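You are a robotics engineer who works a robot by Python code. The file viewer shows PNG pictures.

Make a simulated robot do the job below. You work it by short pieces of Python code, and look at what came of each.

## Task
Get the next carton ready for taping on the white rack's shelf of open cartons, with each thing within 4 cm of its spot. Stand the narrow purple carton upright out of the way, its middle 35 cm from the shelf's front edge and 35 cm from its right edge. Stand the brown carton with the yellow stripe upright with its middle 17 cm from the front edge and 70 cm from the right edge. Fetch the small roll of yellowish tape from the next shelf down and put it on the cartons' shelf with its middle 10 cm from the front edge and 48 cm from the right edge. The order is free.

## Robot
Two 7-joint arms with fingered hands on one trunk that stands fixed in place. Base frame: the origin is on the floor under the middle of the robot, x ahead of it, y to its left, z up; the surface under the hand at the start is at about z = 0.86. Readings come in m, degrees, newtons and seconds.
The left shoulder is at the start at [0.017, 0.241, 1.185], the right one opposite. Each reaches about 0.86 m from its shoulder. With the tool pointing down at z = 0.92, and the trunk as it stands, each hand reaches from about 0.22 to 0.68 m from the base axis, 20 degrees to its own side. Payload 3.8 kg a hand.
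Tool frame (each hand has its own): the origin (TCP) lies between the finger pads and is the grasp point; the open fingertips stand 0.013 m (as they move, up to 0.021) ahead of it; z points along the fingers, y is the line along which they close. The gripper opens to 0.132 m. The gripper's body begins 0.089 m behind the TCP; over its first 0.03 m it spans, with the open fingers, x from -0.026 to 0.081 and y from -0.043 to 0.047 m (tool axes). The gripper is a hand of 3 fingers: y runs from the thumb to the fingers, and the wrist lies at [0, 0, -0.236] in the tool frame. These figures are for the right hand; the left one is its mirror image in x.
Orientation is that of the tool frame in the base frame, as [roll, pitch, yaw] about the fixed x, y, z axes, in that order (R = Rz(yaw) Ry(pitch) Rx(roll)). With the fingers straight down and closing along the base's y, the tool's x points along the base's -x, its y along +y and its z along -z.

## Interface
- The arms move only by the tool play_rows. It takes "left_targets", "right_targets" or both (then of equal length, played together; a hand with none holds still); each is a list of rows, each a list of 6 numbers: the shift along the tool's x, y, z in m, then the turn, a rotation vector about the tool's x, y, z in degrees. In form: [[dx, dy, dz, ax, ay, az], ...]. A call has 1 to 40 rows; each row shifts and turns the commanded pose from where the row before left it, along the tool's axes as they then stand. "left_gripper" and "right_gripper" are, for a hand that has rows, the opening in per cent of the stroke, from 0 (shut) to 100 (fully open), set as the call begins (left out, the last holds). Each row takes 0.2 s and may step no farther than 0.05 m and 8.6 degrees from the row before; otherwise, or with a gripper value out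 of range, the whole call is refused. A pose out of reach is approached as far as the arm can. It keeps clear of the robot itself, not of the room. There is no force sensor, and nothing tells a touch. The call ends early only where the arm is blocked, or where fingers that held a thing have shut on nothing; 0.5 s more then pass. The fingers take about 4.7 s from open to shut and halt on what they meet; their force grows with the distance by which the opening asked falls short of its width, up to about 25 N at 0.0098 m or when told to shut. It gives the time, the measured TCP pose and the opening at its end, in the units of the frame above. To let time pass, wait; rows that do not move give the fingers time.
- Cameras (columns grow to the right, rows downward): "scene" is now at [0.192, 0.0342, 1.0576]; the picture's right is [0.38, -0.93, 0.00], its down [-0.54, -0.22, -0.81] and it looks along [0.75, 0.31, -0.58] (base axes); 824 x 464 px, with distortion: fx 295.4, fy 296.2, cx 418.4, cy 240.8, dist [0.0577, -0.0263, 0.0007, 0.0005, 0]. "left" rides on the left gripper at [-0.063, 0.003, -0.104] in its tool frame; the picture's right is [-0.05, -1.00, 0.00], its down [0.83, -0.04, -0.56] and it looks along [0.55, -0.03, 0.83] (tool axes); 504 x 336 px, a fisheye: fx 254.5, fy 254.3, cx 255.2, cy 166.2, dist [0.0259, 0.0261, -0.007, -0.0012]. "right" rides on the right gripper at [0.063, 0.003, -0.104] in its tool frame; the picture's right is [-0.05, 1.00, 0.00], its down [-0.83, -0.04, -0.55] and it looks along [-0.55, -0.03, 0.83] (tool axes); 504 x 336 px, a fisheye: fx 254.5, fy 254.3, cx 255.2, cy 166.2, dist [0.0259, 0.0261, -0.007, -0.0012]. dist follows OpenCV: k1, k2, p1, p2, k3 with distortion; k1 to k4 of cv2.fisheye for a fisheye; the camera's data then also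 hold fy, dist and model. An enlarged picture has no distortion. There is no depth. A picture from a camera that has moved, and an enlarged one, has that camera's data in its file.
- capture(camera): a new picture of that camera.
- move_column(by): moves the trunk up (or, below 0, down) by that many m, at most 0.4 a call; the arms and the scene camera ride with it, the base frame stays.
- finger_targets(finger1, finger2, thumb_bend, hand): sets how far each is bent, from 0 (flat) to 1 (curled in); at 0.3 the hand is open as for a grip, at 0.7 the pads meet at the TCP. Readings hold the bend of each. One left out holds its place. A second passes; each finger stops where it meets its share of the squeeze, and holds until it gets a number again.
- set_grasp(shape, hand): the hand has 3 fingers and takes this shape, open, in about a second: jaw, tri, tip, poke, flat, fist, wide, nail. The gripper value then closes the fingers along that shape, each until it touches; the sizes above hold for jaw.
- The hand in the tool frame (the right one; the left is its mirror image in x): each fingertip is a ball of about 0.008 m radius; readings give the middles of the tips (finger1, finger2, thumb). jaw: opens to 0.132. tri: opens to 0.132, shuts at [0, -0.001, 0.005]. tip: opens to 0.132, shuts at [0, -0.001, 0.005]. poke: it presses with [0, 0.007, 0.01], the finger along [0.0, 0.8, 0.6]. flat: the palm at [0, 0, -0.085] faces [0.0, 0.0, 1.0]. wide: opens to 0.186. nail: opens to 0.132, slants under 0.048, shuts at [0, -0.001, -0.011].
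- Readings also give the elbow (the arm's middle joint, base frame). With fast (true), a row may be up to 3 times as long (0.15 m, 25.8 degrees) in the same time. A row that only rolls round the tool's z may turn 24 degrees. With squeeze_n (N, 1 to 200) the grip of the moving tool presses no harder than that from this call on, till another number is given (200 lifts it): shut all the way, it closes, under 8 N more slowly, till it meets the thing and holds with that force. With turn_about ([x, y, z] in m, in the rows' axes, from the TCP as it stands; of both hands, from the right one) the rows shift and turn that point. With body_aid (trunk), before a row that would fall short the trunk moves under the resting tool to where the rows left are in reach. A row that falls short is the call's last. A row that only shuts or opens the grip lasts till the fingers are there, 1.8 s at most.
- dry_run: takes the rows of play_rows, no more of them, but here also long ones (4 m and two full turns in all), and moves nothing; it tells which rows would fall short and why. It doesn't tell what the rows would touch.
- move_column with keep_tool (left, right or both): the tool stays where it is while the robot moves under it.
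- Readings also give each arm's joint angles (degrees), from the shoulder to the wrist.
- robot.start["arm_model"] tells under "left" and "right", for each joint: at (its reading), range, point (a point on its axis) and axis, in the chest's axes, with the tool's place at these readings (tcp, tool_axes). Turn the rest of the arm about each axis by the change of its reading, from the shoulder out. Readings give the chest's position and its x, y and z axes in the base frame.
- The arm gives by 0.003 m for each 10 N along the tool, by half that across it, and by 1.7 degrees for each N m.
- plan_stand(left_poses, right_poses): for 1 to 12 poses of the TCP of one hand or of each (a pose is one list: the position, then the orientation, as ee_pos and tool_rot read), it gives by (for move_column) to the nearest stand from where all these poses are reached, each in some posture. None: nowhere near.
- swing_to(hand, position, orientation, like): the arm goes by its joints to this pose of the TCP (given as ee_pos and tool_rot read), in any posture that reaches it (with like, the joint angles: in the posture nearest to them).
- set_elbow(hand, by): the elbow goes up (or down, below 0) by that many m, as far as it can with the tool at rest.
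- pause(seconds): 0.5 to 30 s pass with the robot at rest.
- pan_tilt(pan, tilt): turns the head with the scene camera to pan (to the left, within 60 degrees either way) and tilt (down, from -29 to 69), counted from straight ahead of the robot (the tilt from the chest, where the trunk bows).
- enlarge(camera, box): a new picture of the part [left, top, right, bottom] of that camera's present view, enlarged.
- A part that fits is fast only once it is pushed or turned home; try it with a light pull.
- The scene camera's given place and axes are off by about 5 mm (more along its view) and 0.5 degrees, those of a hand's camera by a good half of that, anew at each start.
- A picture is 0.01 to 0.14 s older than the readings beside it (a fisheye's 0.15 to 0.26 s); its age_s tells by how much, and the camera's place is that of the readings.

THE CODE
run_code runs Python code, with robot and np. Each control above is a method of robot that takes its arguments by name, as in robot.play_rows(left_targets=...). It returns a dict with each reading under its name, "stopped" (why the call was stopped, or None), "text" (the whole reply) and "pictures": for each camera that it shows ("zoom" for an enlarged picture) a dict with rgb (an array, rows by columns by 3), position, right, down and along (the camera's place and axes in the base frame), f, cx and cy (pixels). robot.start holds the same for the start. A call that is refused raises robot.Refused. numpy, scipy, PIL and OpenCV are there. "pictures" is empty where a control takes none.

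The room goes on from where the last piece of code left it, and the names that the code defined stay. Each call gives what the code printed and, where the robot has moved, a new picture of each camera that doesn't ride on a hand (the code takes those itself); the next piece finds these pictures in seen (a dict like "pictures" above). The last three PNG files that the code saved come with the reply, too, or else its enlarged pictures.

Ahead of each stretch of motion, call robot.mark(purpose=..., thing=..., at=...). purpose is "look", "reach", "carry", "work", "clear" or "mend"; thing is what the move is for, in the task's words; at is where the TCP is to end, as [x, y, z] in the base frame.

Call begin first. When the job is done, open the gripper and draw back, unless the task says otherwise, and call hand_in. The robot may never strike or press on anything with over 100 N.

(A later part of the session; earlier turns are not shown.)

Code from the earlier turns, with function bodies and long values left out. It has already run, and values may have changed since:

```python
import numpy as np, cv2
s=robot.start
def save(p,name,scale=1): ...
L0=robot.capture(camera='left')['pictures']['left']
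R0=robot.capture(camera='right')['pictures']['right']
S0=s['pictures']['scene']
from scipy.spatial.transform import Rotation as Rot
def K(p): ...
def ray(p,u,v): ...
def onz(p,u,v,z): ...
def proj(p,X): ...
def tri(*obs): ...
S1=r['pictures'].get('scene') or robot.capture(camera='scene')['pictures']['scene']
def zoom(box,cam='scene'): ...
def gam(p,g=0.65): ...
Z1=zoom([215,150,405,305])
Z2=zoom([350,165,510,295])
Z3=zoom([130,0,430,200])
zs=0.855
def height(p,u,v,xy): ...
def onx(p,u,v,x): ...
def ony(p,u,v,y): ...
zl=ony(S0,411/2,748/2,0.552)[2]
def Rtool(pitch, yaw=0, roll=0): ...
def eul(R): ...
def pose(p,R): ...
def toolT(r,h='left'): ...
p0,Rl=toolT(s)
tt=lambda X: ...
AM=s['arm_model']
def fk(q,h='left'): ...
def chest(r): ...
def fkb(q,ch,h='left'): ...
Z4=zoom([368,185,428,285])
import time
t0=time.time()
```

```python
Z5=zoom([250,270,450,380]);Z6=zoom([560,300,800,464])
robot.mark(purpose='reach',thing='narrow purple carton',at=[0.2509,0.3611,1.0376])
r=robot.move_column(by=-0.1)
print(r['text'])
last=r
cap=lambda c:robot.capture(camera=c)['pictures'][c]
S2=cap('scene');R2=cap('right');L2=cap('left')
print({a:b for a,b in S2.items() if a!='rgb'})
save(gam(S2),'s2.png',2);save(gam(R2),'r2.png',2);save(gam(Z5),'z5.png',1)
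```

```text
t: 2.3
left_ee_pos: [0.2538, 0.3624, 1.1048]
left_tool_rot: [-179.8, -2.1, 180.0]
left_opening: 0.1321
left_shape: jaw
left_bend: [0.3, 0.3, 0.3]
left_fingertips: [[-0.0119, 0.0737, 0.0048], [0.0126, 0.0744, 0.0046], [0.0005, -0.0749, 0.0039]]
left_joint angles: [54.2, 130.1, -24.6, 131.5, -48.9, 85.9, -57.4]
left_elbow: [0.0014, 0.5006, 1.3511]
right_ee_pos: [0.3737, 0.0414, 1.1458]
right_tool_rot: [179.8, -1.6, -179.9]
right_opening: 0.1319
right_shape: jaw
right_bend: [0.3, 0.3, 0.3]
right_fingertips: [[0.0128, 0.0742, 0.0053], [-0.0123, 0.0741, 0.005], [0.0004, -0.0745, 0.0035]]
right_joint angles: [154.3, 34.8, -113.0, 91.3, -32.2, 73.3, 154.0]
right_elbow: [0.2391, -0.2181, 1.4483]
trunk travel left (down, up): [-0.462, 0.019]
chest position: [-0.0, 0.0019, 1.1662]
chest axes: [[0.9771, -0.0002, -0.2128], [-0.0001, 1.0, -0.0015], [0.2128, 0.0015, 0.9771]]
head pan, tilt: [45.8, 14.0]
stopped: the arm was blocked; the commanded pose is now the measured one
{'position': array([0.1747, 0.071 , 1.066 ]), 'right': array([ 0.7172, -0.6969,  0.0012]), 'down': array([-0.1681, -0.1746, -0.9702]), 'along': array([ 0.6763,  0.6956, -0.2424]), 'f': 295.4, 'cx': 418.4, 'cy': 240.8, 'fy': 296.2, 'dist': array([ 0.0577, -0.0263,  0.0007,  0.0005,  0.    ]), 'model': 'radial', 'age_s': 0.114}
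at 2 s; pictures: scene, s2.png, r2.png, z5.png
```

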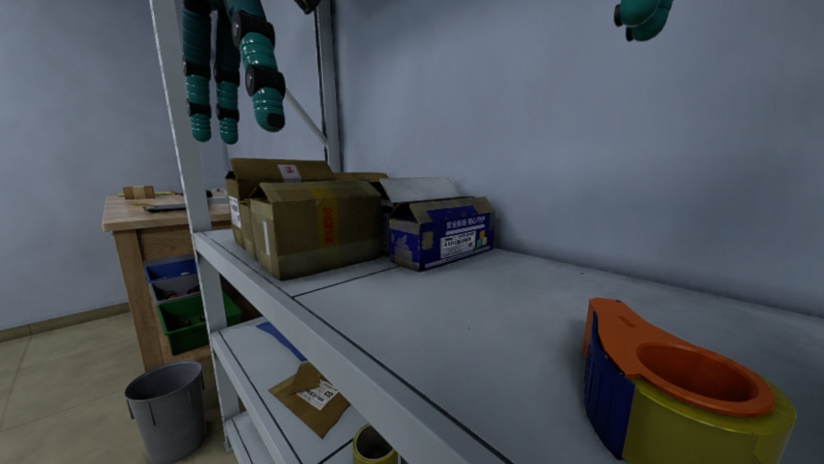

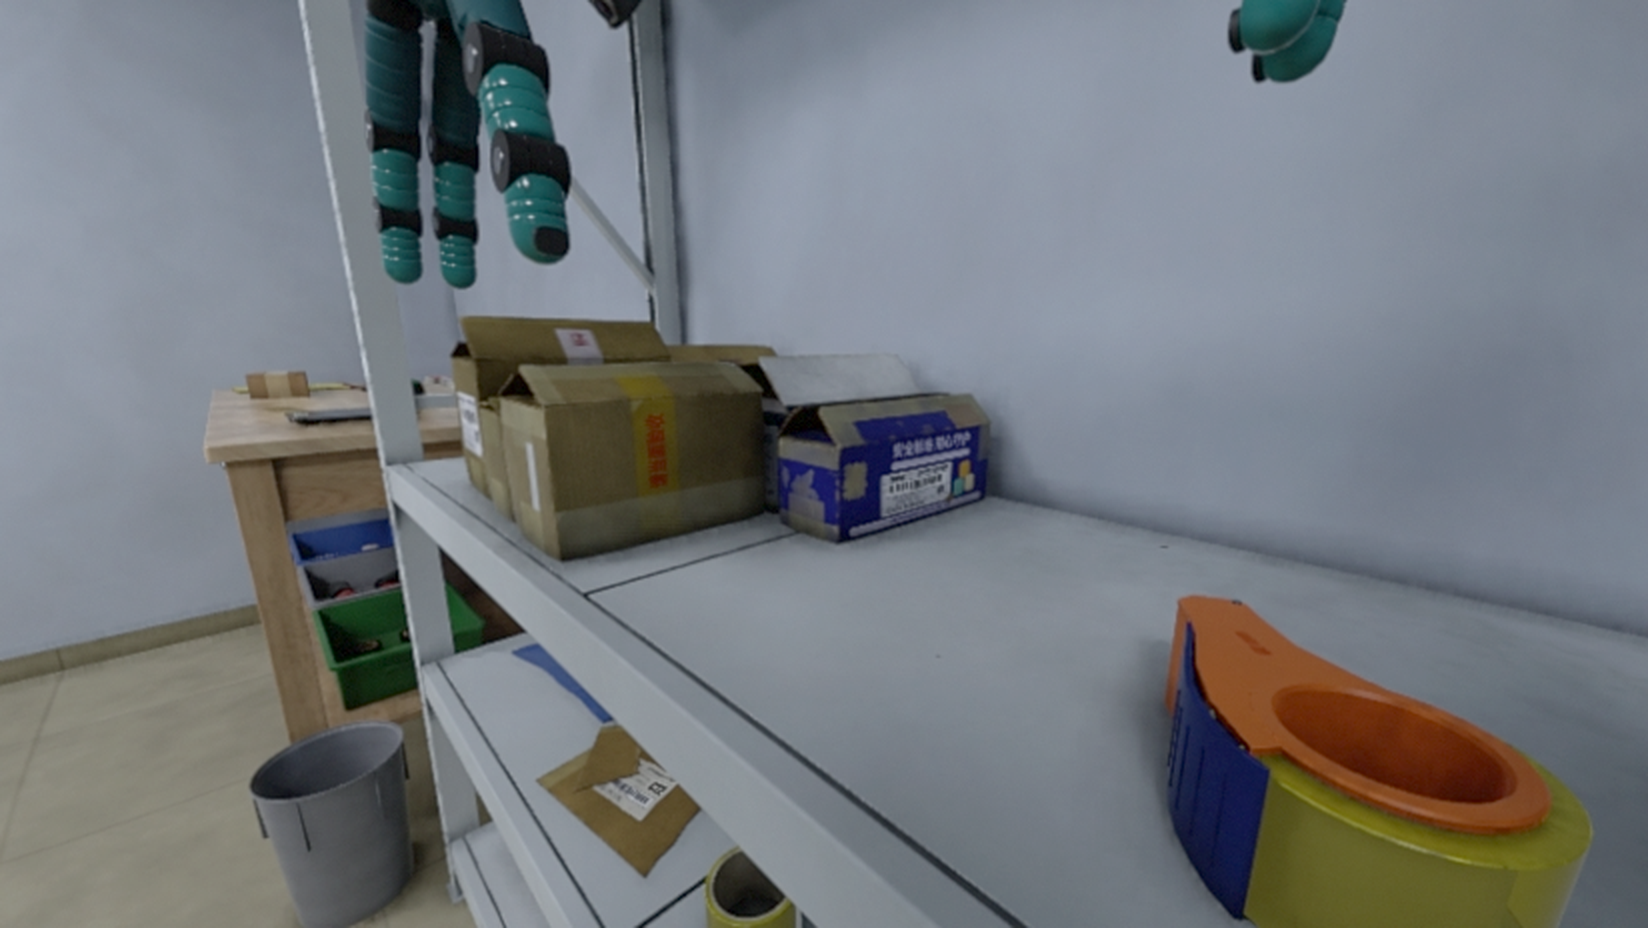

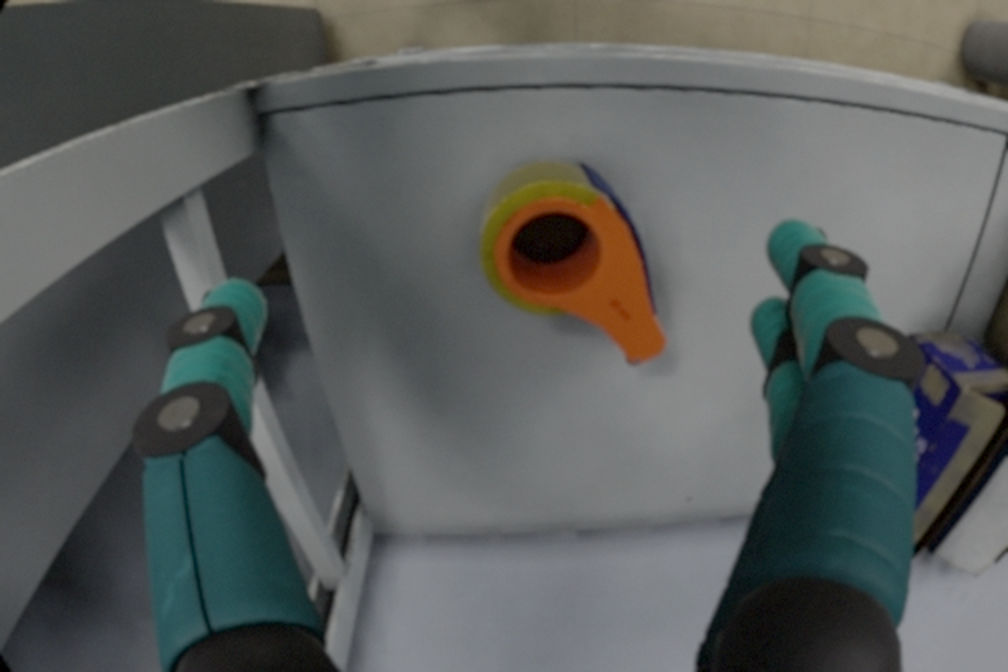

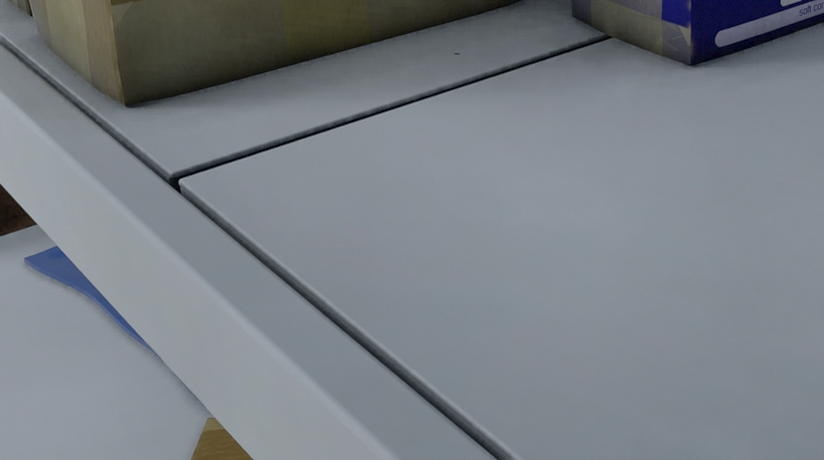

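```python
for rr in (s,last):
    print(fkb(rr['right_joint angles'],chest(rr),'right')[2])
print('grey floor corner',onz(L0,805/2,120/2,0),onz(L0,812/2,72/2,0),onz(R2,318/2,10/2,0),onz(R2,330/2,60/2,0))
o,d=ray(L0,1008/2,232/2);print([o+d*t for t in (0.5,0.7,0.9,1.0)])
o,d=ray(R2,80/2,0);print([o+d*t for t in (0.3,0.5,0.7,0.9)])
print('post edges',ony(R2,0,165/2,-0.165),ony(R2,245/2,87/2,-0.165),ony(R2,0,316/2,-0.165),ony(R2,255/2,155/2,-0.165))
ZR=zoom([0,0,200,170],'right');save(gam(ZR,0.5),'zr.png',1.5);save(gam(L2,0.5),'l2.png',2)
```

```text
[[ 0.0034 -0.1745  1.1811]
 [ 0.0176 -0.2322  1.2162]
 [ 0.0723 -0.2331  1.2959]
 [ 0.2137 -0.2105  1.4729]
 [ 0.2754 -0.1323  1.4709]
 [ 0.3718  0.0364  1.4143]
 [ 0.3718  0.0364  1.3593]]
[[ 0.0196 -0.172   1.1622]
 [ 0.0361 -0.2295  1.1966]
 [ 0.0939 -0.2328  1.2741]
 [ 0.2413 -0.215   1.4467]
 [ 0.2983 -0.1333  1.4418]
 [ 0.3811  0.0412  1.3816]
 [ 0.3797  0.0414  1.3268]]
grey floor corner [ 0.1941 -0.4086  0.    ] [ 0.3218 -0.3987  0.    ] [ 0.1843 -0.401   0.    ] [ 0.3104 -0.3866  0.    ]
[array([ 0.2435, -0.0395,  0.9568]), array([ 0.2153, -0.2017,  0.8432]), array([ 0.1871, -0.3639,  0.7296]), array([ 0.173 , -0.4449,  0.6728])]
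[array([ 0.2555, -0.155 ,  1.0352]), array([ 0.2167, -0.2881,  0.8911]), array([ 0.1778, -0.4213,  0.747 ]), array([ 0.1389, -0.5544,  0.6029])]
post edges [ 0.3196 -0.165   1.0975] [ 0.3216 -0.165   0.8599] [ 0.3748 -0.165   1.1264] [ 0.3774 -0.165   0.8654]
at 2 s; pictures: zr.png, l2.png
```

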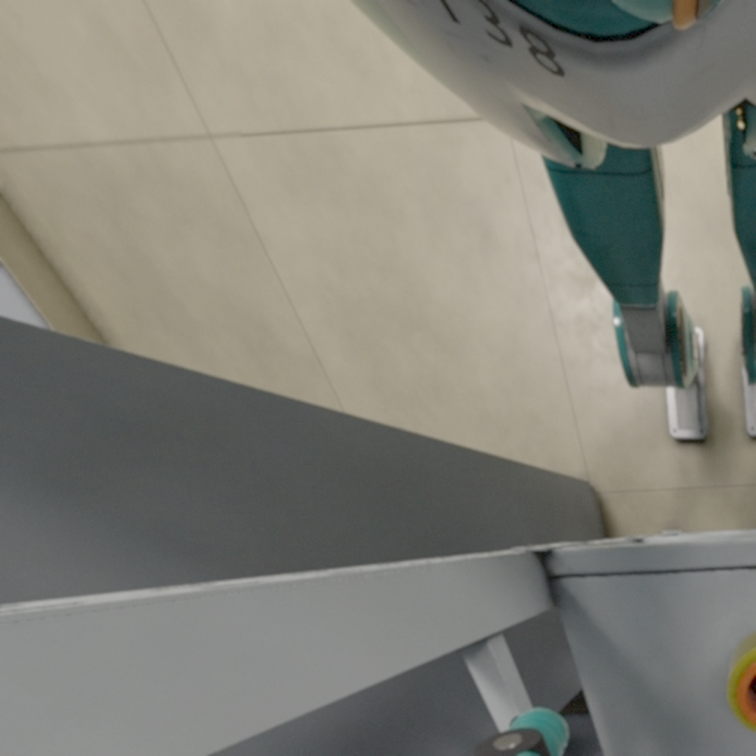

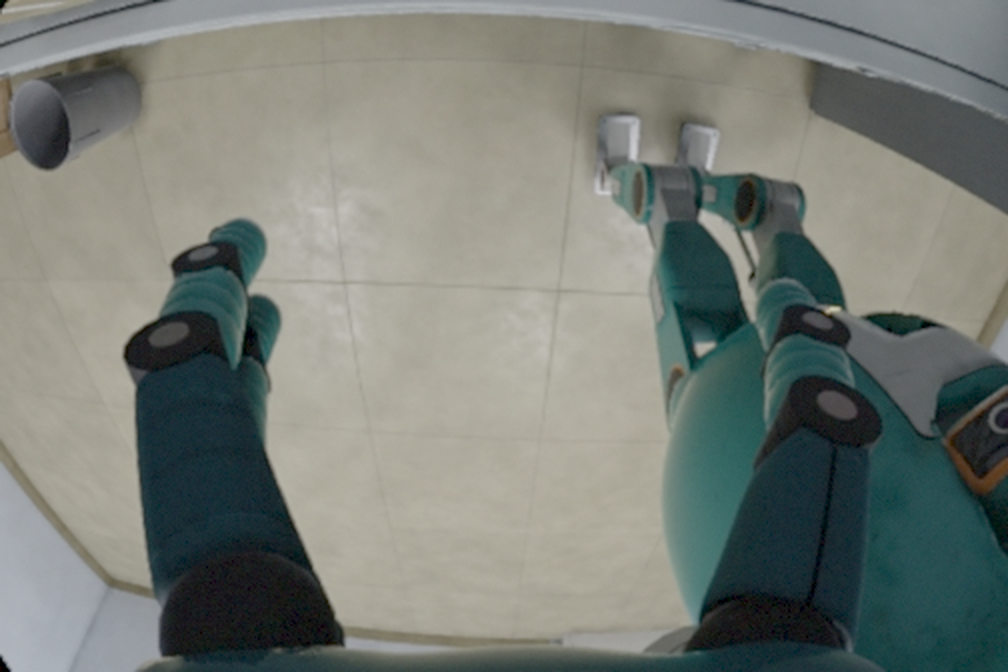

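```python
import warnings;warnings.filterwarnings('ignore')
for z in (1.17,1.07,0.97):
    out=[]
    for x in np.arange(0.80,0.935,0.01):
        out.append((round(x,2),robot.plan_stand(left_poses=[pose([x,0.24,z],Rtool(89))]).get('by')))
    print(z,[(float(a),b) for a,b in out])
def ik(q,ch,p,R,h='left',it=30):
    q=np.array(q,float);rg=np.array(AM[h]['range'])
    for _ in range(it):
        p0_,R0_,_p=fkb(q,ch,h);e=np.r_[p-p0_,Rot.from_matrix(R@R0_.T).as_rotvec()]
        if np.linalg.norm(e)<1e-4:break
        J=np.zeros((6,7))
        for i in range(7):
            dq=q.copy();dq[i]+=0.01;p1,R1,_p=fkb(dq,ch,h)
            J[:,i]=np.r_[p1-p0_,Rot.from_matrix(R1@R0_.T).as_rotvec()]/np.radians(0.01)
        for k in range(3):
            d=np.degrees(J.T@np.linalg.solve(J@J.T+1e-5*np.eye(6),e))
            bad=((q+d<rg[:,0])|(q+d>rg[:,1]))&(np.abs(J).sum(0)>0)
            if not bad.any():break
            J[:,bad]=0
        q=np.clip(q+d*min(1,10/max(1e-9,np.abs(d).max())),rg[:,0],rg[:,1])
    return q,np.linalg.norm(e)
for h in ('left','right'):
    p,R,_=fkb(last[h+'_joint angles'],chest(last),h)
    print(h,ik(s[h+'_joint angles'],chest(last),p,R,h),last[h+'_joint angles'])
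print(robot.dry_run(right_targets=[[0.02,0,0,0,0,0]]*4)['text'])
```

```text
1.17 [(0.8, -0.1), (0.81, -0.1), (0.82, -0.1), (0.83, -0.1), (0.84, -0.1), (0.85, -0.1), (0.86, -0.1), (0.87, -0.1), (0.88, -0.1), (0.89, -0.1), (0.9, None), (0.91, None), (0.92, None), (0.93, None)]
1.07 [(0.8, -0.1), (0.81, -0.1), (0.82, -0.1), (0.83, -0.1), (0.84, -0.1), (0.85, -0.1), (0.86, -0.1), (0.87, -0.1), (0.88, -0.1), (0.89, -0.1), (0.9, -0.1), (0.91, -0.2), (0.92, None), (0.93, None)]
0.97 [(0.8, -0.1), (0.81, -0.1), (0.82, -0.2), (0.83, -0.2), (0.84, -0.3), (0.85, -0.3), (0.86, -0.3), (0.87, -0.3), (0.88, -0.3), (0.89, -0.3), (0.9, -0.3), (0.91, -0.3), (0.92, -0.3), (0.93, -0.3)]
left (array([ 51.7252, 132.0187, -23.4322, 131.3495, -47.8754,  84.2282,
       -58.9123]), np.float64(1.5214996686060687e-07)) [54.2, 130.1, -24.6, 131.5, -48.9, 85.9, -57.4]
right (array([ 155.5597,   34.2314, -114.848 ,   91.2651,  -30.5082,   72.5207,
        152.6565]), np.float64(5.212992406960443e-06)) [154.3, 34.8, -113.0, 91.3, -32.2, 73.3, 154.0]
every row is in reach
right fingertips at the last pose, as now bent (base frame): [[0.282, 0.113, 1.145], [0.306, 0.113, 1.144], [0.295, -0.036, 1.145]]
at 2 s; pictures: scene
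```

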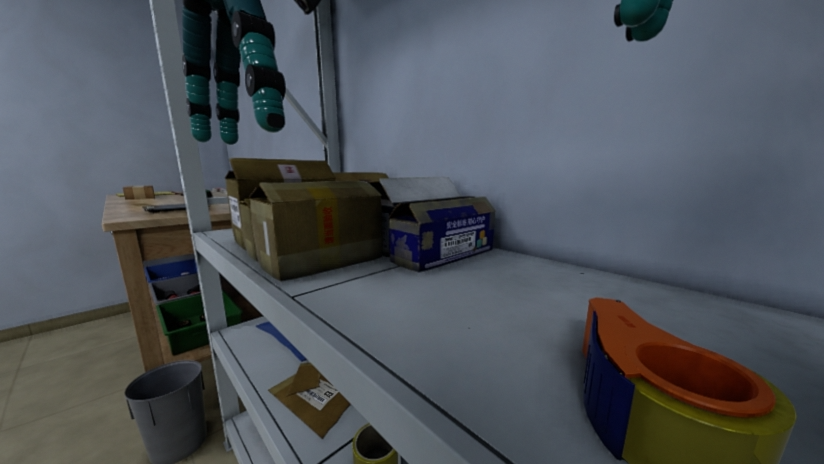

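```python
from scipy.spatial.transform import Slerp
def mkch(x,z,pit): return np.array([x,0,z]),Rot.from_euler('y',pit,degrees=True).as_matrix()
def boxd(P,lo,hi):
    return np.linalg.norm(np.maximum(0,np.maximum(np.array(lo)-P,P-np.array(hi))),axis=-1)
def armpts(q,ch,h):
    p,R,pts=fkb(q,ch,h);pts=np.vstack([pts,p])
    return np.vstack([np.linspace(pts[i],pts[i+1],12) for i in range(1,7)])
POST=([0.32,-0.22,0],[0.38,-0.165,2]);CAB=([0.185,-1,0],[0.9,-0.40,2])
def sim(q,ch0,ch1,p0,R0_,p1,R1,h,n=8):
    sl=Slerp([0,1],Rot.from_matrix([R0_,R1]));sc=Slerp([0,1],Rot.from_matrix([ch0[1],ch1[1]]))
    for t in np.linspace(0,1,n+1)[1:]:
        ch=(ch0[0]*(1-t)+ch1[0]*t,sc(t).as_matrix())
        q,e=ik(q,ch,p0*(1-t)+p1*t,sl(t).as_matrix(),h)
    return q,e
pr,Rr=toolT(last,'right');ch0=chest(last);ch1=mkch(0.04,1.066,25);ch2=mkch(0.055,0.98,31)
for tgt,Rt in [([0.29,0.04,1.146],Rr),([0.27,-0.03,1.146],Rr),([0.25,-0.06,1.146],Rr),([0.33,0.0,1.146],Rtool(25)),([0.33,0.0,1.146],Rtool(30,30)),([0.31,0.0,1.146],Rtool(40,45)),([0.31,-0.02,1.16],Rtool(50,50))]:
    tgt=np.array(tgt);print(tgt,eul(Rt))
    q,e=sim(last['right_joint angles'],ch0,ch0,pr,Rr,tgt,Rt,'right');c=ch0;t_=tgt
    for c2 in (ch0,ch1,ch2):
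        t2=tgt+[0,0,c2[0][2]-ch0[0][2]]
        q,e=sim(q,c,c2,t_,Rt,t2,Rt,'right',4);c=c2;t_=t2
        P=armpts(q,c,'right');print('   ',q.round(0),round(e,4),'elbow',fkb(q,c,'right')[2][3],'post',boxd(P,*POST).min().round(3),'cab',boxd(P,*CAB).min().round(3))
```

```text
[0.29  0.04  1.146] [ 179.8   -1.6 -179.9]
    [ 162.   38. -110.  107.  -29.   67.  163.] 0.0 elbow [ 0.2027 -0.2293  1.4744] post 0.08 cab 0.169
    [ 169.   41. -107.  105.  -35.   72.  167.] 0.0514 elbow [ 0.2723 -0.2444  1.3496] post 0.015 cab 0.156
    [ 169.   43. -103.  101.  -40.   77.  167.] 0.0938 elbow [ 0.3137 -0.2534  1.2389] post 0.0 cab 0.147
[ 0.27  -0.03   1.146] [ 179.8   -1.6 -179.9]
    [ 165.   51. -113.  120.  -31.   67.  163.] 0.0 elbow [ 0.1805 -0.297   1.4787] post 0.08 cab 0.103
    [ 169.   56. -104.  119.  -39.   75.  170.] 0.0482 elbow [ 0.2609 -0.3277  1.34  ] post 0.015 cab 0.072
    [ 169.   60. -100.  117.  -43.   80.  170.] 0.0869 elbow [ 0.2969 -0.3455  1.227 ] post 0.0 cab 0.055
[ 0.25  -0.06   1.146] [ 179.8   -1.6 -179.9]
    [ 168.   57. -114.  126.  -32.   67.  163.] 0.0 elbow [ 0.1635 -0.3285  1.4777] post 0.09 cab 0.075
    [ 170.   63. -103.  126.  -39.   76.  172.] 0.0464 elbow [ 0.2464 -0.3637  1.3335] post 0.03 cab 0.036
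    [170.  68. -98. 125. -42.  82. 172.] 0.0832 elbow [ 0.2791 -0.3842  1.219 ] post 0.0 cab 0.016
[0.33  0.    1.146] [180.  25. 180.]
    [ 168.   44. -119.  112.  -52.   58.  167.] 0.0759 elbow [ 0.1735 -0.259   1.4887] post 0.083 cab 0.141
    [ 168.   56. -103.  109.  -63.   77.  167.] 0.1474 elbow [ 0.2639 -0.3235  1.3393] post 0.0 cab 0.076
    [168.  61. -95. 110. -67.  84. 167.] 0.1719 elbow [ 0.2961 -0.3494  1.2256] post 0.0 cab 0.051
[0.33  0.    1.146] [ 180.   30. -150.]
    [ 169.   55. -115.  133.  -67.   43.  160.] 0.0 elbow [ 0.1576 -0.3173  1.4841] post 0.112 cab 0.087
    [169.  61. -95. 137. -72.  61. 170.] 0.01 elbow [ 0.2497 -0.3497  1.3384] post 0.066 cab 0.05
    [169.  63. -87. 137. -72.  68. 170.] 0.0265 elbow [ 0.285  -0.362   1.2282] post 0.042 cab 0.038
[0.31  0.    1.146] [-180.   40. -135.]
    [ 169.   61. -117.  139.  -80.   32.  155.] 0.0269 elbow [ 0.1533 -0.354   1.472 ] post 0.11 cab 0.056
    [169.  64. -95. 139. -79.  51. 161.] 0.05 elbow [ 0.244  -0.3682  1.3326] post 0.073 cab 0.032
    [130.  52. -41. 139. -87.  94. 164.] 0.0548 elbow [ 0.392  -0.3375  1.0884] post 0.0 cab 0.062
[ 0.31 -0.02  1.16] [-180.   50. -130.]
    [ 170.   71. -123.  140.  -87.   25.  148.] 0.058 elbow [ 0.1417 -0.4012  1.4504] post 0.079 cab 0.038
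    [170.  75. -97. 140. -83.  44. 151.] 0.0846 elbow [ 0.2235 -0.4198  1.31  ] post 0.072 cab 0.0
    [170.  75. -86. 140. -81.  53. 153.] 0.092 elbow [ 0.2593 -0.4182  1.208 ] post 0.062 cab 0.0
at 2 s; pictures: none, as the robot has not moved
```

```python
from scipy.interpolate import PchipInterpolator
from scipy.spatial.transform import RotationSpline
def path_poses(p0,R0_,wps,step=0.03,astep=6.0,smooth=True,ease=True):
    P=np.array([p0]+[w[0] for w in wps],float);Rs=Rot.from_matrix([R0_]+[w[1] for w in wps])
    d=np.maximum(np.linalg.norm(np.diff(P,axis=0),axis=1)/step,np.degrees((Rs[:-1].inv()*Rs[1:]).magnitude())/astep)
    d=np.maximum(d,1e-3);T=np.r_[0,np.cumsum(d)]
    n=max(1,int(np.ceil(T[-1]+(1.2 if ease and T[-1]>2 else 0))))
    w=np.ones(n)
    if ease and n>3: w[0]=0.5;w[-1]=0.4;w[-2]=0.85
    ts=np.clip(np.cumsum(w)/w.sum()*T[-1],0,T[-1])
    PP=PchipInterpolator(T,P)(ts) if smooth and len(P)>2 else np.stack([np.interp(ts,T,P[:,i]) for i in range(3)],1)
    return list(zip(PP,Slerp(T,Rs)(ts).as_matrix()))
def to_rows(p0,R0_,poses):
    rows=[]
    for p,R in poses:
        rows.append([float(a) for a in np.r_[R0_.T@(p-p0),np.degrees(Rot.from_matrix(R0_.T@R).as_rotvec())]]);p0,R0_=p,R
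    return rows
def brief(r,h='left'):
    print({k:r[k] for k in ('t','stopped',h+'_ee_pos',h+'_tool_rot',h+'_opening',h+'_bend',h+'_joint angles',h+'_elbow','chest position')})
    print([l for l in r['text'].split('\n') if l.split(':')[0] not in s.keys()])
def go(wps,h='left',grip=None,step=0.03,astep=6.0,smooth=True,**kw):
    global last
    p0,R0_=toolT(last,h)
    rows=to_rows(p0,R0_,path_poses(p0,R0_,[(np.array(a,float),b) for a,b in wps],step,astep,smooth))
    a={h+'_targets':rows};a.update(kw)
    if grip is not None:a[h+'_gripper']=grip
    last=robot.play_rows(**a);brief(last,h);return last
def dry(wps,h='left',step=0.08,astep=15):
    p0,R0_=toolT(last,h)
    rows=to_rows(p0,R0_,path_poses(p0,R0_,[(np.array(a,float),b) for a,b in wps],step,astep,True,False))
    return robot.dry_run(**{h+'_targets':rows})['text']
robot.mark(purpose='mend',thing="right forearm at the white rack's post",at=[0.29,0.04,1.146])
go([([0.29,0.04,1.146],Rr)],'right',step=0.025)
P=armpts(last['right_joint angles'],chest(last),'right');print('post',boxd(P,*POST).min(),'cab',boxd(P,*CAB).min())
R3=cap('right')
for pit in (20,30,45,60):
    print('purple',pit,dry([([0.55,0.53,1.10],Rtool(pit)),([0.70,0.533,0.925],Rtool(pit)),([0.68,0.185,0.925],Rtool(pit))]).split('\n')[0])
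for pit in (0,15,30):
    print('brown',pit,dry([([0.45,0.69,1.10],Rtool(pit)),([0.476,0.695,0.975],Rtool(pit)),([0.505,0.535,0.975],Rtool(pit))]).split('\n')[0])
for pit in (35,45,55):
    print('tape',pit,dry([([0.26,0.5,0.8],Rtool(pit,30)),([0.30,0.48,0.62],Rtool(pit,30)),([0.425,0.48,0.525],Rtool(pit,30))]).split('\n')[0])
```

```text
{'t': 3.7, 'stopped': None, 'right_ee_pos': [0.2901, 0.0377, 1.1483], 'right_tool_rot': [179.8, -1.4, -179.8], 'right_opening': 0.1319, 'right_bend': [0.3, 0.3, 0.3], 'right_joint angles': [161.8, 38.4, -110.1, 106.5, -29.3, 67.5, 163.1], 'right_elbow': [0.2017, -0.2321, 1.474], 'chest position': [0.0005, -0.0002, 1.1661]}
["right joints allow a turn about the tool's z of: [10.0, -360.0]"]
post 0.07830879714548354 cab 0.16675752266526317
purple 20 left hand would fall short: row 7, 8, 9 (row 7: the arm is stretched; short by 0.038 m and 0.0 degrees; another posture of the arm reaches the last pose; with body_aid the robot looks for a place from which the rows are in reach)
purple 30 every row is in reach
purple 45 every row is in reach
purple 60 every row is in reach
brown 0 left hand would fall short: row 5, 6, 7 (row 5: the arm is stretched; short by 0.005 m and 0.0 degrees; another posture of the arm reaches the last pose; with body_aid the robot looks for a place from which the rows are in reach)
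brown 15 every row is in reach
brown 30 every row is in reach
tape 35 left hand would fall short: row 5, 6, 7, 8, 9 (row 5: joint 3, 5 at its end (1 is at the shoulder); short by 0.073 m and 4.0 degrees; another posture of the arm reaches the last pose; with body_aid the robot looks for a place from which the rows are in reach)
tape 45 left hand would fall short: row 2, 3, 4, 5, 6, 7, 8, 9 (row 2: joint 2, 4 at its end (1 is at the shoulder); short by 0.037 m and 6.0 degrees; another posture of the arm reaches the last pose; with body_aid the robot looks for a place from which the rows are in reach)
tape 55 left hand would fall short: row 2, 3, 4, 5, 6, 7, 8, 9 (row 2: joint 2, 4 at its end (1 is at the shoulder); short by 0.063 m and 11.0 degrees; another posture of the arm reaches the last pose; with body_aid the robot looks for a place from which the rows are in reach)
at 4 s; pictures: scene
```

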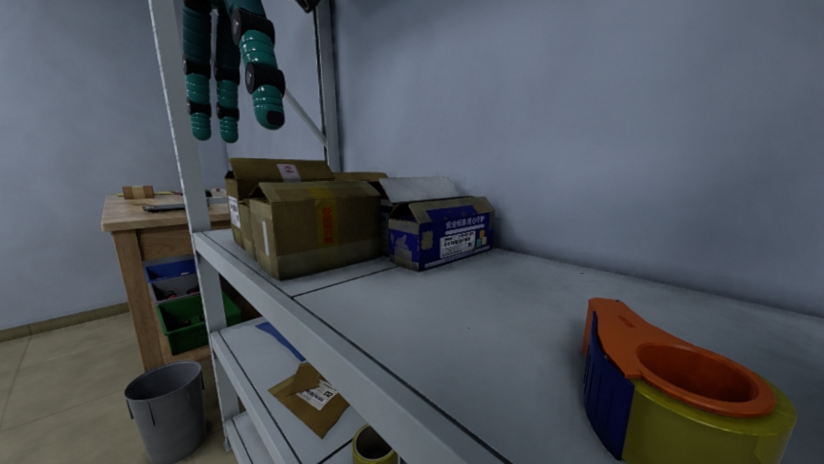

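```python
S3=cap('scene');L3=cap('left');st3=last
Z7=zoom([215,140,405,295]);Z8=zoom([350,155,510,285])
robot.mark(purpose='reach',thing='narrow purple carton',at=[0.55,0.535,1.06])
go([([0.55,0.535,1.06],Rtool(45))],step=0.035)
st4=last
L4=cap('left');S4=cap('scene')
ZL4=zoom([110,60,400,260],'left')
print({a:b for a,b in L4.items() if a!='rgb'});print({a:b for a,b in ZL4.items() if a!='rgb'},ZL4['rgb'].shape)
save(gam(L4),'l4.png',2);save(gam(ZL4),'zl4.png',2)
```

```text
{'t': 6.5, 'stopped': None, 'left_ee_pos': [0.5511, 0.536, 1.0594], 'left_tool_rot': [-179.8, 45.0, -179.8], 'left_opening': 0.1321, 'left_bend': [0.3, 0.3, 0.3], 'left_joint angles': [48.6, 106.8, -41.4, 95.5, -82.9, 38.6, -77.4], 'left_elbow': [0.0858, 0.5484, 1.2534], 'chest position': [0.0005, -0.0002, 1.1661]}
["left joints allow a turn about the tool's z of: [90.0, -250.0]"]
{'position': array([0.5213, 0.541 , 1.1769]), 'right': array([ 0.04  , -0.9985,  0.0371]), 'down': array([-0.9798, -0.0466, -0.1942]), 'along': array([ 0.1955, -0.0285, -0.9803]), 'f': 254.5, 'cx': 255.2, 'cy': 166.2, 'fy': 254.3, 'dist': array([ 0.0259,  0.0261, -0.007 , -0.0012]), 'model': 'fisheye', 'age_s': 0.19}
{'position': array([0.5213, 0.541 , 1.1769]), 'right': array([ 0.04  , -0.9985,  0.0371]), 'down': array([-0.9798, -0.0466, -0.1942]), 'along': array([ 0.1955, -0.0285, -0.9803]), 'f': 375.5, 'cx': 252.3, 'cy': 263.7, 'age_s': 0.19} (504, 504, 3)
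at 7 s; pictures: scene, l4.png, zl4.png
```

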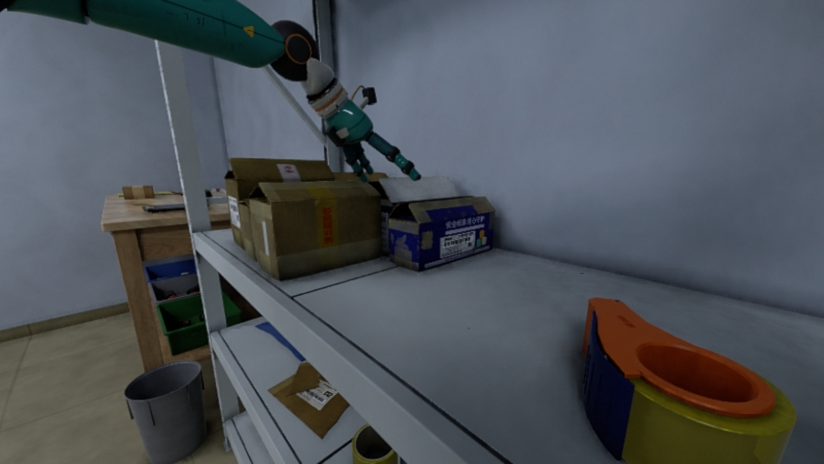

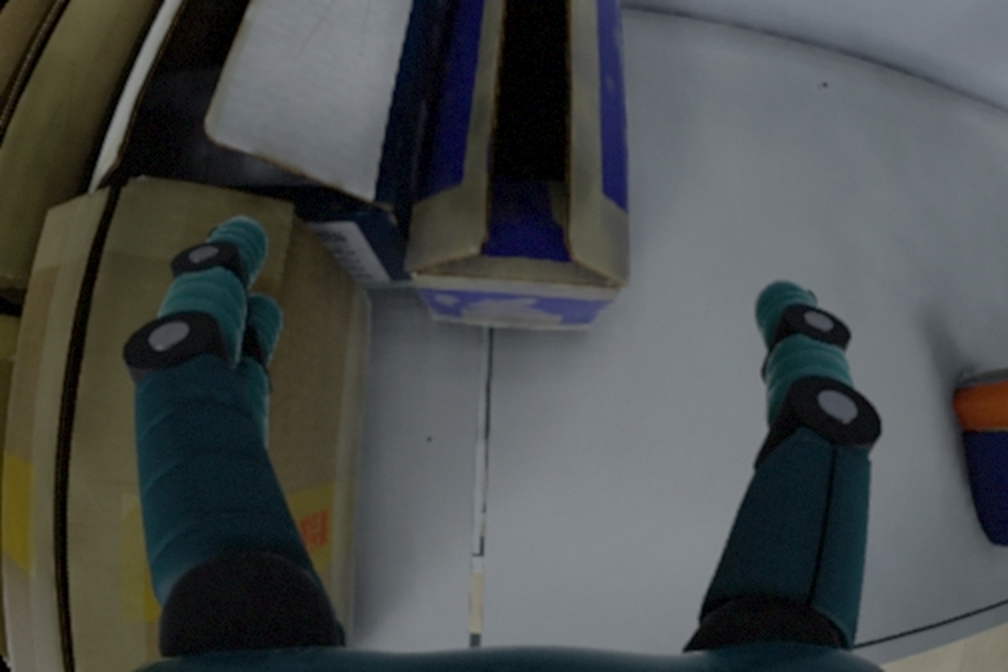

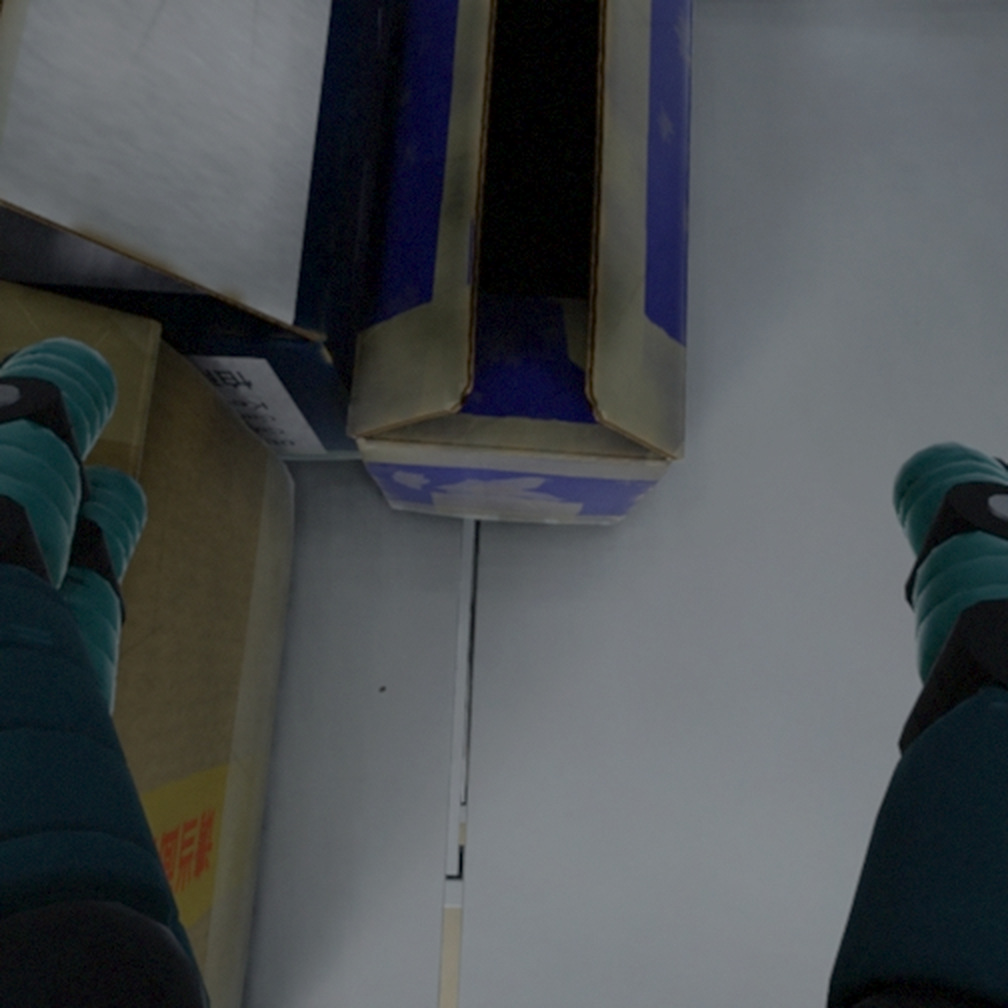

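```python
from scipy.optimize import least_squares
CAL={'scene':np.zeros(6),'left':np.zeros(6),'right':np.zeros(6)}
def cor(p,cam,cal=None):
    c=(cal or CAL)[cam];M=np.stack([p['right'],p['down'],p['along']],1)
    M2=M@Rot.from_rotvec(c[3:]).as_matrix();q=dict(p)
    q['position']=np.array(p['position'])+M@c[:3];q['right'],q['down'],q['along']=M2.T;return q
h2=lambda u,v:((u+.5)/2-.5,(v+.5)/2-.5)
sc,le,ri='scene','left','right'
OBS={
 'seam':(1,[(S0,sc,h2(187,431)),(R0,ri,h2(993,121)),(Z5,sc,(176,179)),(S2,sc,h2(584,595))]),
 'spot1':(1,[(S0,sc,h2(659,416)),(S1,sc,h2(934,691)),(S2,sc,h2(938,655))]),
 'spot2':(1,[(Z5,sc,(457,53)),(Z4,sc,h2(491,888)),(ZL4,le,h2(382,689)),(L4,le,h2(429,439))]),
 'spot3':(1,[(S1,sc,h2(1158,570)),(S2,sc,h2(1164,546)),(R0,ri,h2(686,472)),(R2,ri,h2(689,498)),(L4,le,h2(825,85))]),
 'pFRb':(1,[(Z4,sc,h2(1010,914)),(S0,sc,h2(541,320)),(ZL4,le,h2(621,524)),(Z5,sc,(693,65))]),
 'pFLb':(1,[(Z4,sc,h2(747,806)),(ZL4,le,h2(392,510))]),
 'pFRt':(0,[(Z4,sc,h2(1008,476)),(ZL4,le,h2(682,458)),(S0,sc,h2(505,198))]),
 'pFLt':(0,[(Z4,sc,h2(735,408)),(ZL4,le,h2(347,435))]),
 'pflapR':(0,[(Z4,sc,h2(922,293)),(ZL4,le,h2(590,398))]),
 'pflapL':(0,[(Z4,sc,h2(825,287)),(ZL4,le,h2(468,395))]),
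 'whinge':(0,[(Z4,sc,h2(782,308)),(ZL4,le,h2(324,340))]),
 'wflap':(0,[(Z4,sc,h2(645,48)),(L4,le,h2(207,133)),(S0,sc,h2(349,67))]),
 'bBRt':(0,[(Z4,sc,h2(667,205)),(ZL4,le,h2(160,322)),(S0,sc,h2(371,121))]),
 'bBRb':(1,[(Z4,sc,h2(675,757)),(ZL4,le,h2(294,483)),(S0,sc,h2(437,295))]),
 'bFRb':(1,[(Z5,sc,(127,106)),(Z1,sc,(326,428)),(S0,sc,h2(131,395))]),
 'FR':(1,[(S0,sc,h2(1625,897)),(R0,ri,h2(278,102)),(R2,ri,h2(260,115))]),
 'BR':(1,[(S0,sc,h2(1303,316)),(R0,ri,h2(383,505)),(R2,ri,h2(375,533))]),
 'disp':(0,[(S0,sc,h2(900,318)),(S1,sc,h2(1226,646)),(S2,sc,h2(1237,601)),(R0,ri,h2(623,331)),(R2,ri,h2(627,358))]),
}
names=list(OBS)
X0=[tri(*[(p,*uv) for p,c,uv in OBS[n][1]])[0] for n in names]
tipsB=[p0+Rl@np.array(t) for t in s['left_fingertips']]
pr0,Rr0=toolT(s,'right');tipsR=[pr0+Rr0@np.array(t) for t in s['right_fingertips']]
FIX=[(Z3,sc,(281,299),tipsB[0],4),(Z3,sc,(216,295),tipsB[1],4),(Z3,sc,(366,250),tipsB[2],5),
     (L0,le,h2(238,247),tipsB[0],3),(L0,le,h2(257,320),tipsB[1],3),(L0,le,h2(784,309),tipsB[2],3),
     (R0,ri,h2(796,248),tipsR[0],3),(R0,ri,h2(775,323),tipsR[1],3),(R0,ri,h2(238,308),tipsR[2],3)]
def res(x):
    cal={'scene':x[:6],'left':x[6:12],'right':x[12:18]};z=x[18];X=x[19:].reshape(-1,3);r=[]
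    for n,Xi in zip(names,X):
        if OBS[n][0]: r.append((Xi[2]-z)/0.0007)
        for p,c,uv in OBS[n][1]: r+=list((proj(cor(p,c,cal),Xi)[0]-uv)/max(0.8,p['f']/450))
    for p,c,uv,Xi,sg in FIX: r+=list((proj(cor(p,c,cal),Xi)[0]-uv)/sg)
    r+=list(x[:6]/[.004,.004,.006,.007,.007,.007])+list(x[6:12]/[.0025,.0025,.003,.004,.004,.004])+list(x[12:18]/[.0025,.0025,.003,.004,.004,.004])
    r.append((z-0.86)/0.005);return np.array(r)
sol=least_squares(res,np.r_[np.zeros(18),0.858,np.ravel(X0)],loss='soft_l1',x_scale=0.003)
x=sol.x;CAL={'scene':x[:6],'left':x[6:12],'right':x[12:18]};zs=x[18]
print(CAL,zs,np.sqrt(np.mean(sol.fun**2)))
PT=dict(zip(names,x[19:].reshape(-1,3)))
for n in names:print(n,PT[n])
cZ1,cZ2=cor(Z1,sc),cor(Z2,sc)
for n,p,u,v in [('brown FL',cZ1,262,379),('next FR',cZ1,253,364),('next FL',cZ1,225,335),('purple BR',cZ2,631,332)]: print(n,onz(p,u,v,zs))
print('white bottom',onz(cor(ZL4,le),*h2(300,461),zs),onz(cor(ZL4,le),*h2(355,461),zs))
print('white far',onz(cor(Z4,sc),*h2(1404,193),PT['whinge'][2]+0.007),onz(cor(ZL4,le),*h2(331,5),PT['whinge'][2]+0.007),onz(cor(ZL4,le),*h2(294,320),PT['whinge'][2]+0.007))
ZL5=zoom([150,0,330,160],'left');save(gam(ZL5,0.45),'zl5.png',2)
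Z9=zoom([260,10,440,200]);save(gam(Z9,0.55),'z9.png',2)
```

```text
{'scene': array([ 0.0015, -0.0039, -0.0017,  0.0045,  0.0076, -0.004 ]), 'left': array([-0.0001,  0.0025, -0.0037, -0.0001,  0.001 ,  0.0026]), 'right': array([-0.0002,  0.0003, -0.0015, -0.008 ,  0.0018, -0.0042])} 0.861542969775871 0.8062727410364688
seam [0.3493 0.5412 0.8613]
spot1 [0.4804 0.2798 0.8615]
spot2 [0.5117 0.5798 0.8612]
spot3 [0.8278 0.25   0.8614]
pFRb [0.5855 0.4813 0.8619]
pFLb [0.5875 0.5805 0.8615]
pFRt [0.5852 0.482  0.9639]
pFLt [0.5875 0.5828 0.9638]
pflapR [0.5887 0.5153 1.0001]
pflapL [0.5885 0.5464 0.9983]
whinge [0.6073 0.5869 0.9859]
wflap [0.6094 0.6424 1.0465]
bBRt [0.5987 0.6207 1.0098]
bBRb [0.5975 0.6235 0.8617]
bFRb [0.3625 0.6288 0.8617]
FR [ 0.3484 -0.1587  0.8616]
BR [ 0.8766 -0.1662  0.8615]
disp [0.5503 0.1333 0.9285]
brown FL [0.3626 0.7492 0.8615]
next FR [0.3684 0.7886 0.8615]
next FL [0.3749 0.8829 0.8615]
purple BR [0.8561 0.4739 0.8615]
white bottom [0.6073 0.622  0.8615] [0.6085 0.5982 0.8615]
white far [0.8665 0.5921 0.9929] [0.7086 0.5921 0.9929] [0.6092 0.5937 0.9929]
at 7 s; pictures: zl5.png, z9.png
```

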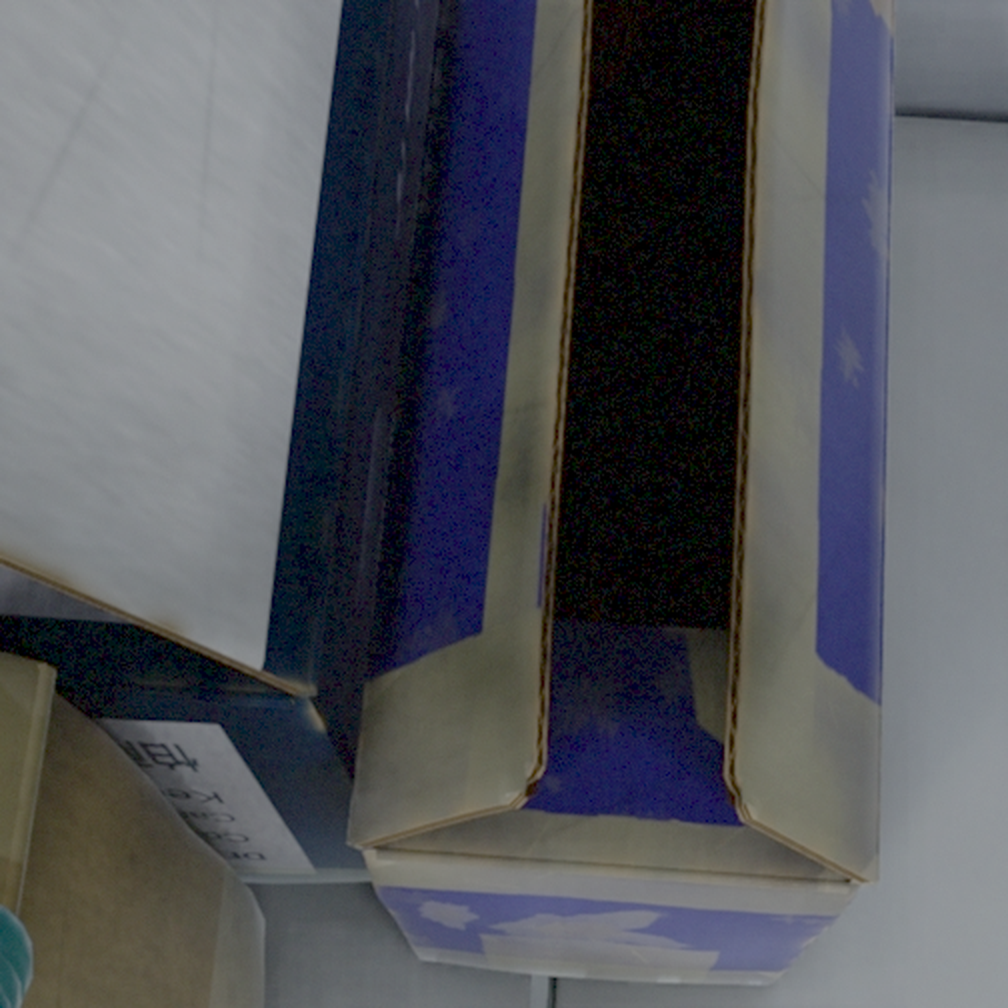

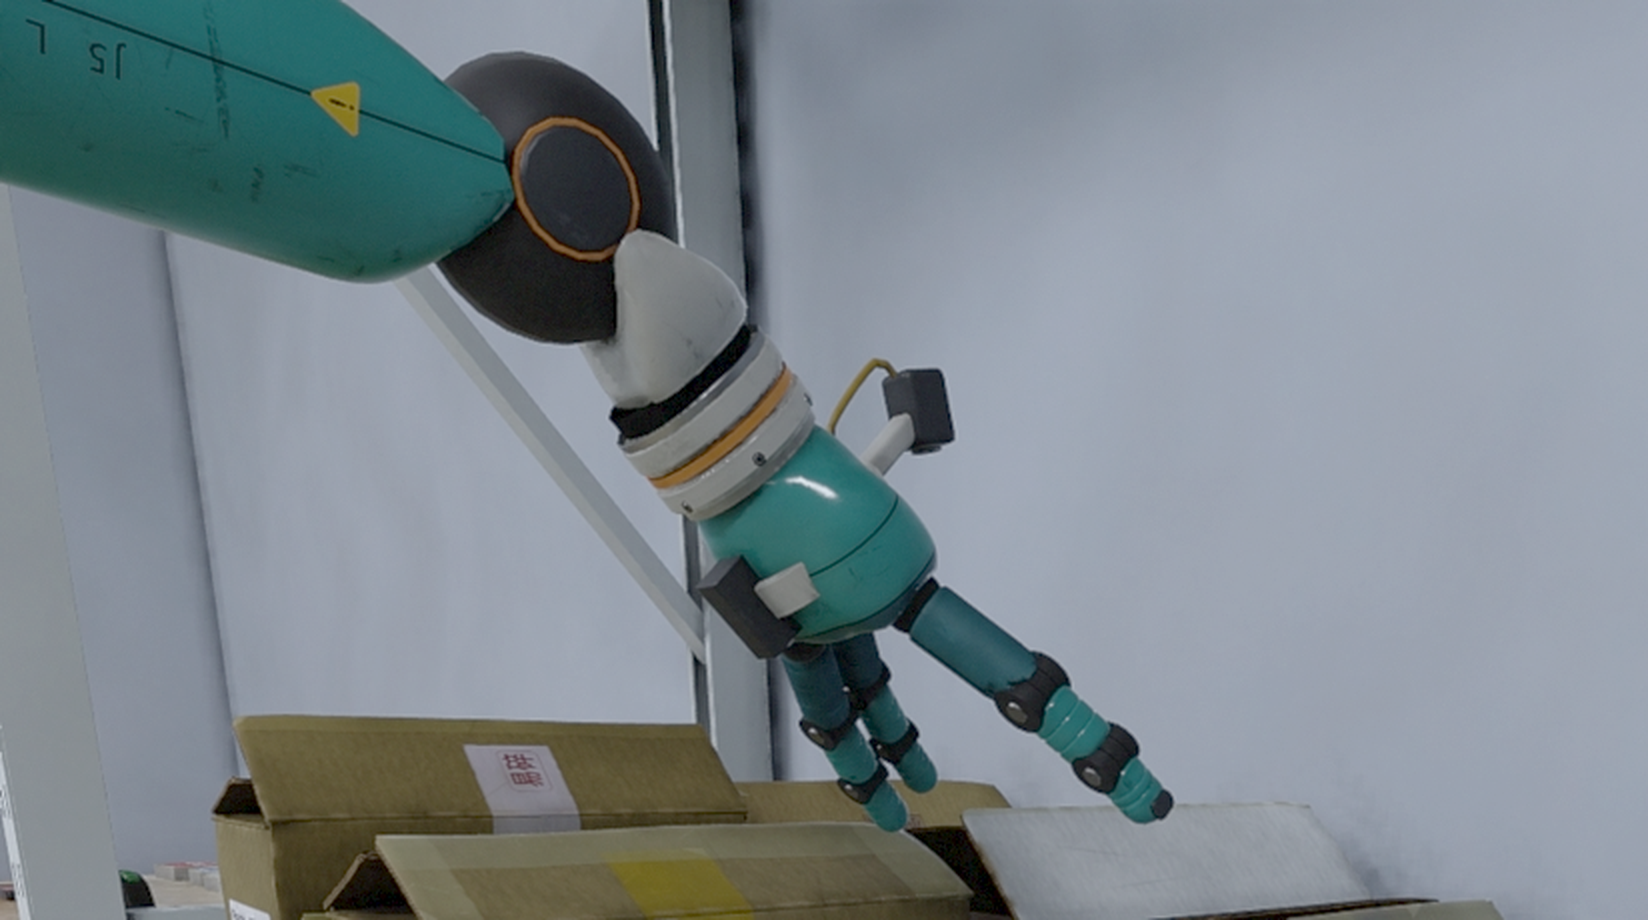

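```python
p4,R4=toolT(st4)
def ontool(p,uv,ax,val,pp=p4,RR=R4):
    o,d=ray(p,*uv);o=RR.T@(o-pp);d=RR.T@d;return o+d*(val-o[ax])/d[ax]
c9=cor(Z9,sc);c4=cor(L4,le)
for n,uv,xv in [('f2 mid',(816,737),.023),('f2 dist',(852,792),.023),('f2 tip',(889,814),.012),('f1 tip',(920,776),-.012),('th mid',(1016,713),.012),('th dist',(1091,776),.012),('th tip',(1147,802),0),('th base',(905,600),0)]:
    print(n,ontool(c9,h2(*uv),0,xv))
for t in st4['left_fingertips']: print(proj(c9,p4+R4@np.array(t))*2)
for n,uv,xv in [('f1 mid',(168,335),-.023),('f1 dist',(203,254),-.022),('f1 tip',(238,247),-.012),('th mid',(838,403),-.012),('th dist',(818,321),-.011),('th tip',(784,309),0)]:
    print(n,ontool(c4,h2(*uv),0,xv))
for n,uv in [('box',(698,585)),('box',(765,658)),('box',(800,632)),('box',(738,557)),('cam',(930,450)),('cam top',(940,370))]:
    print(n,ontool(c9,h2(*uv),1,0),ontool(c9,h2(*uv),1,-0.02))
print(proj(c9,c4['position'])*2)
for pit in (65,75,85):
    print(pit,dry([([0.54,0.533,0.975],Rtool(pit)),([0.586,0.532,0.94],Rtool(pit)),([0.57,0.195,0.94],Rtool(pit))]))
```

```text
f2 mid [ 0.023   0.0527 -0.0512]
f2 dist [ 0.023   0.062  -0.0208]
f2 tip [0.012  0.0729 0.0038]
f1 tip [-0.012   0.0746  0.0054]
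th mid [ 0.012  -0.061  -0.0501]
th dist [ 0.012  -0.0759 -0.0204]
th tip [ 0.     -0.077   0.0046]
th base [ 0.     -0.0274 -0.0912]
[[919.7346 774.5936]]
[[886.7632 815.6563]]
[[1140.8168  800.9396]]
f1 mid [-0.023   0.0539 -0.0547]
f1 dist [-0.022   0.0649 -0.0249]
f1 tip [-0.012   0.0715  0.0001]
th mid [-0.012  -0.0547 -0.0513]
th dist [-0.011  -0.0671 -0.0221]
th tip [-0.     -0.0739  0.002 ]
box [ 0.0426 -0.     -0.1365] [ 0.0519 -0.02   -0.1423]
box [ 0.0417  0.     -0.1049] [ 0.051  -0.02   -0.1121]
box [ 0.0251  0.     -0.1015] [ 0.0351 -0.02   -0.1088]
box [ 0.0249  0.     -0.1329] [ 0.0349 -0.02   -0.1389]
cam [-0.0625  0.     -0.1076] [-0.0488 -0.02   -0.1147]
cam top [-0.0859  0.     -0.1232] [-0.0711 -0.02   -0.1296]
[[919.1947 450.019 ]]
65 left hand would fall short: row 6, 7 (row 6: joint 5 at its end (1 is at the shoulder); short by 0.011 m and 0.0 degrees; another posture of the arm reaches the last pose; with body_aid the robot looks for a place from which the rows are in reach)
left fingertips at the last pose, as now bent (base frame): [[0.579, 0.269, 0.949], [0.569, 0.269, 0.927], [0.573, 0.12, 0.938]]
75 left hand would fall short: row 7 (row 7: the arm would meet the robot's body; short by 0.109 m and 0.0 degrees; another posture of the arm reaches the last pose; with body_aid the robot looks for a place from which the rows are in reach)
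left fingertips at the last pose, as now bent (base frame): [[0.577, 0.269, 0.951], [0.571, 0.269, 0.927], [0.573, 0.12, 0.939]]
85 left hand would fall short: row 8 (row 8: the arm would meet the robot's body; short by 0.075 m and 0.0 degrees; another posture of the arm reaches the last pose; with body_aid the robot looks for a place from which the rows are in reach)
left fingertips at the last pose, as now bent (base frame): [[0.575, 0.269, 0.952], [0.573, 0.269, 0.928], [0.573, 0.12, 0.94]]
at 7 s; pictures: scene
```

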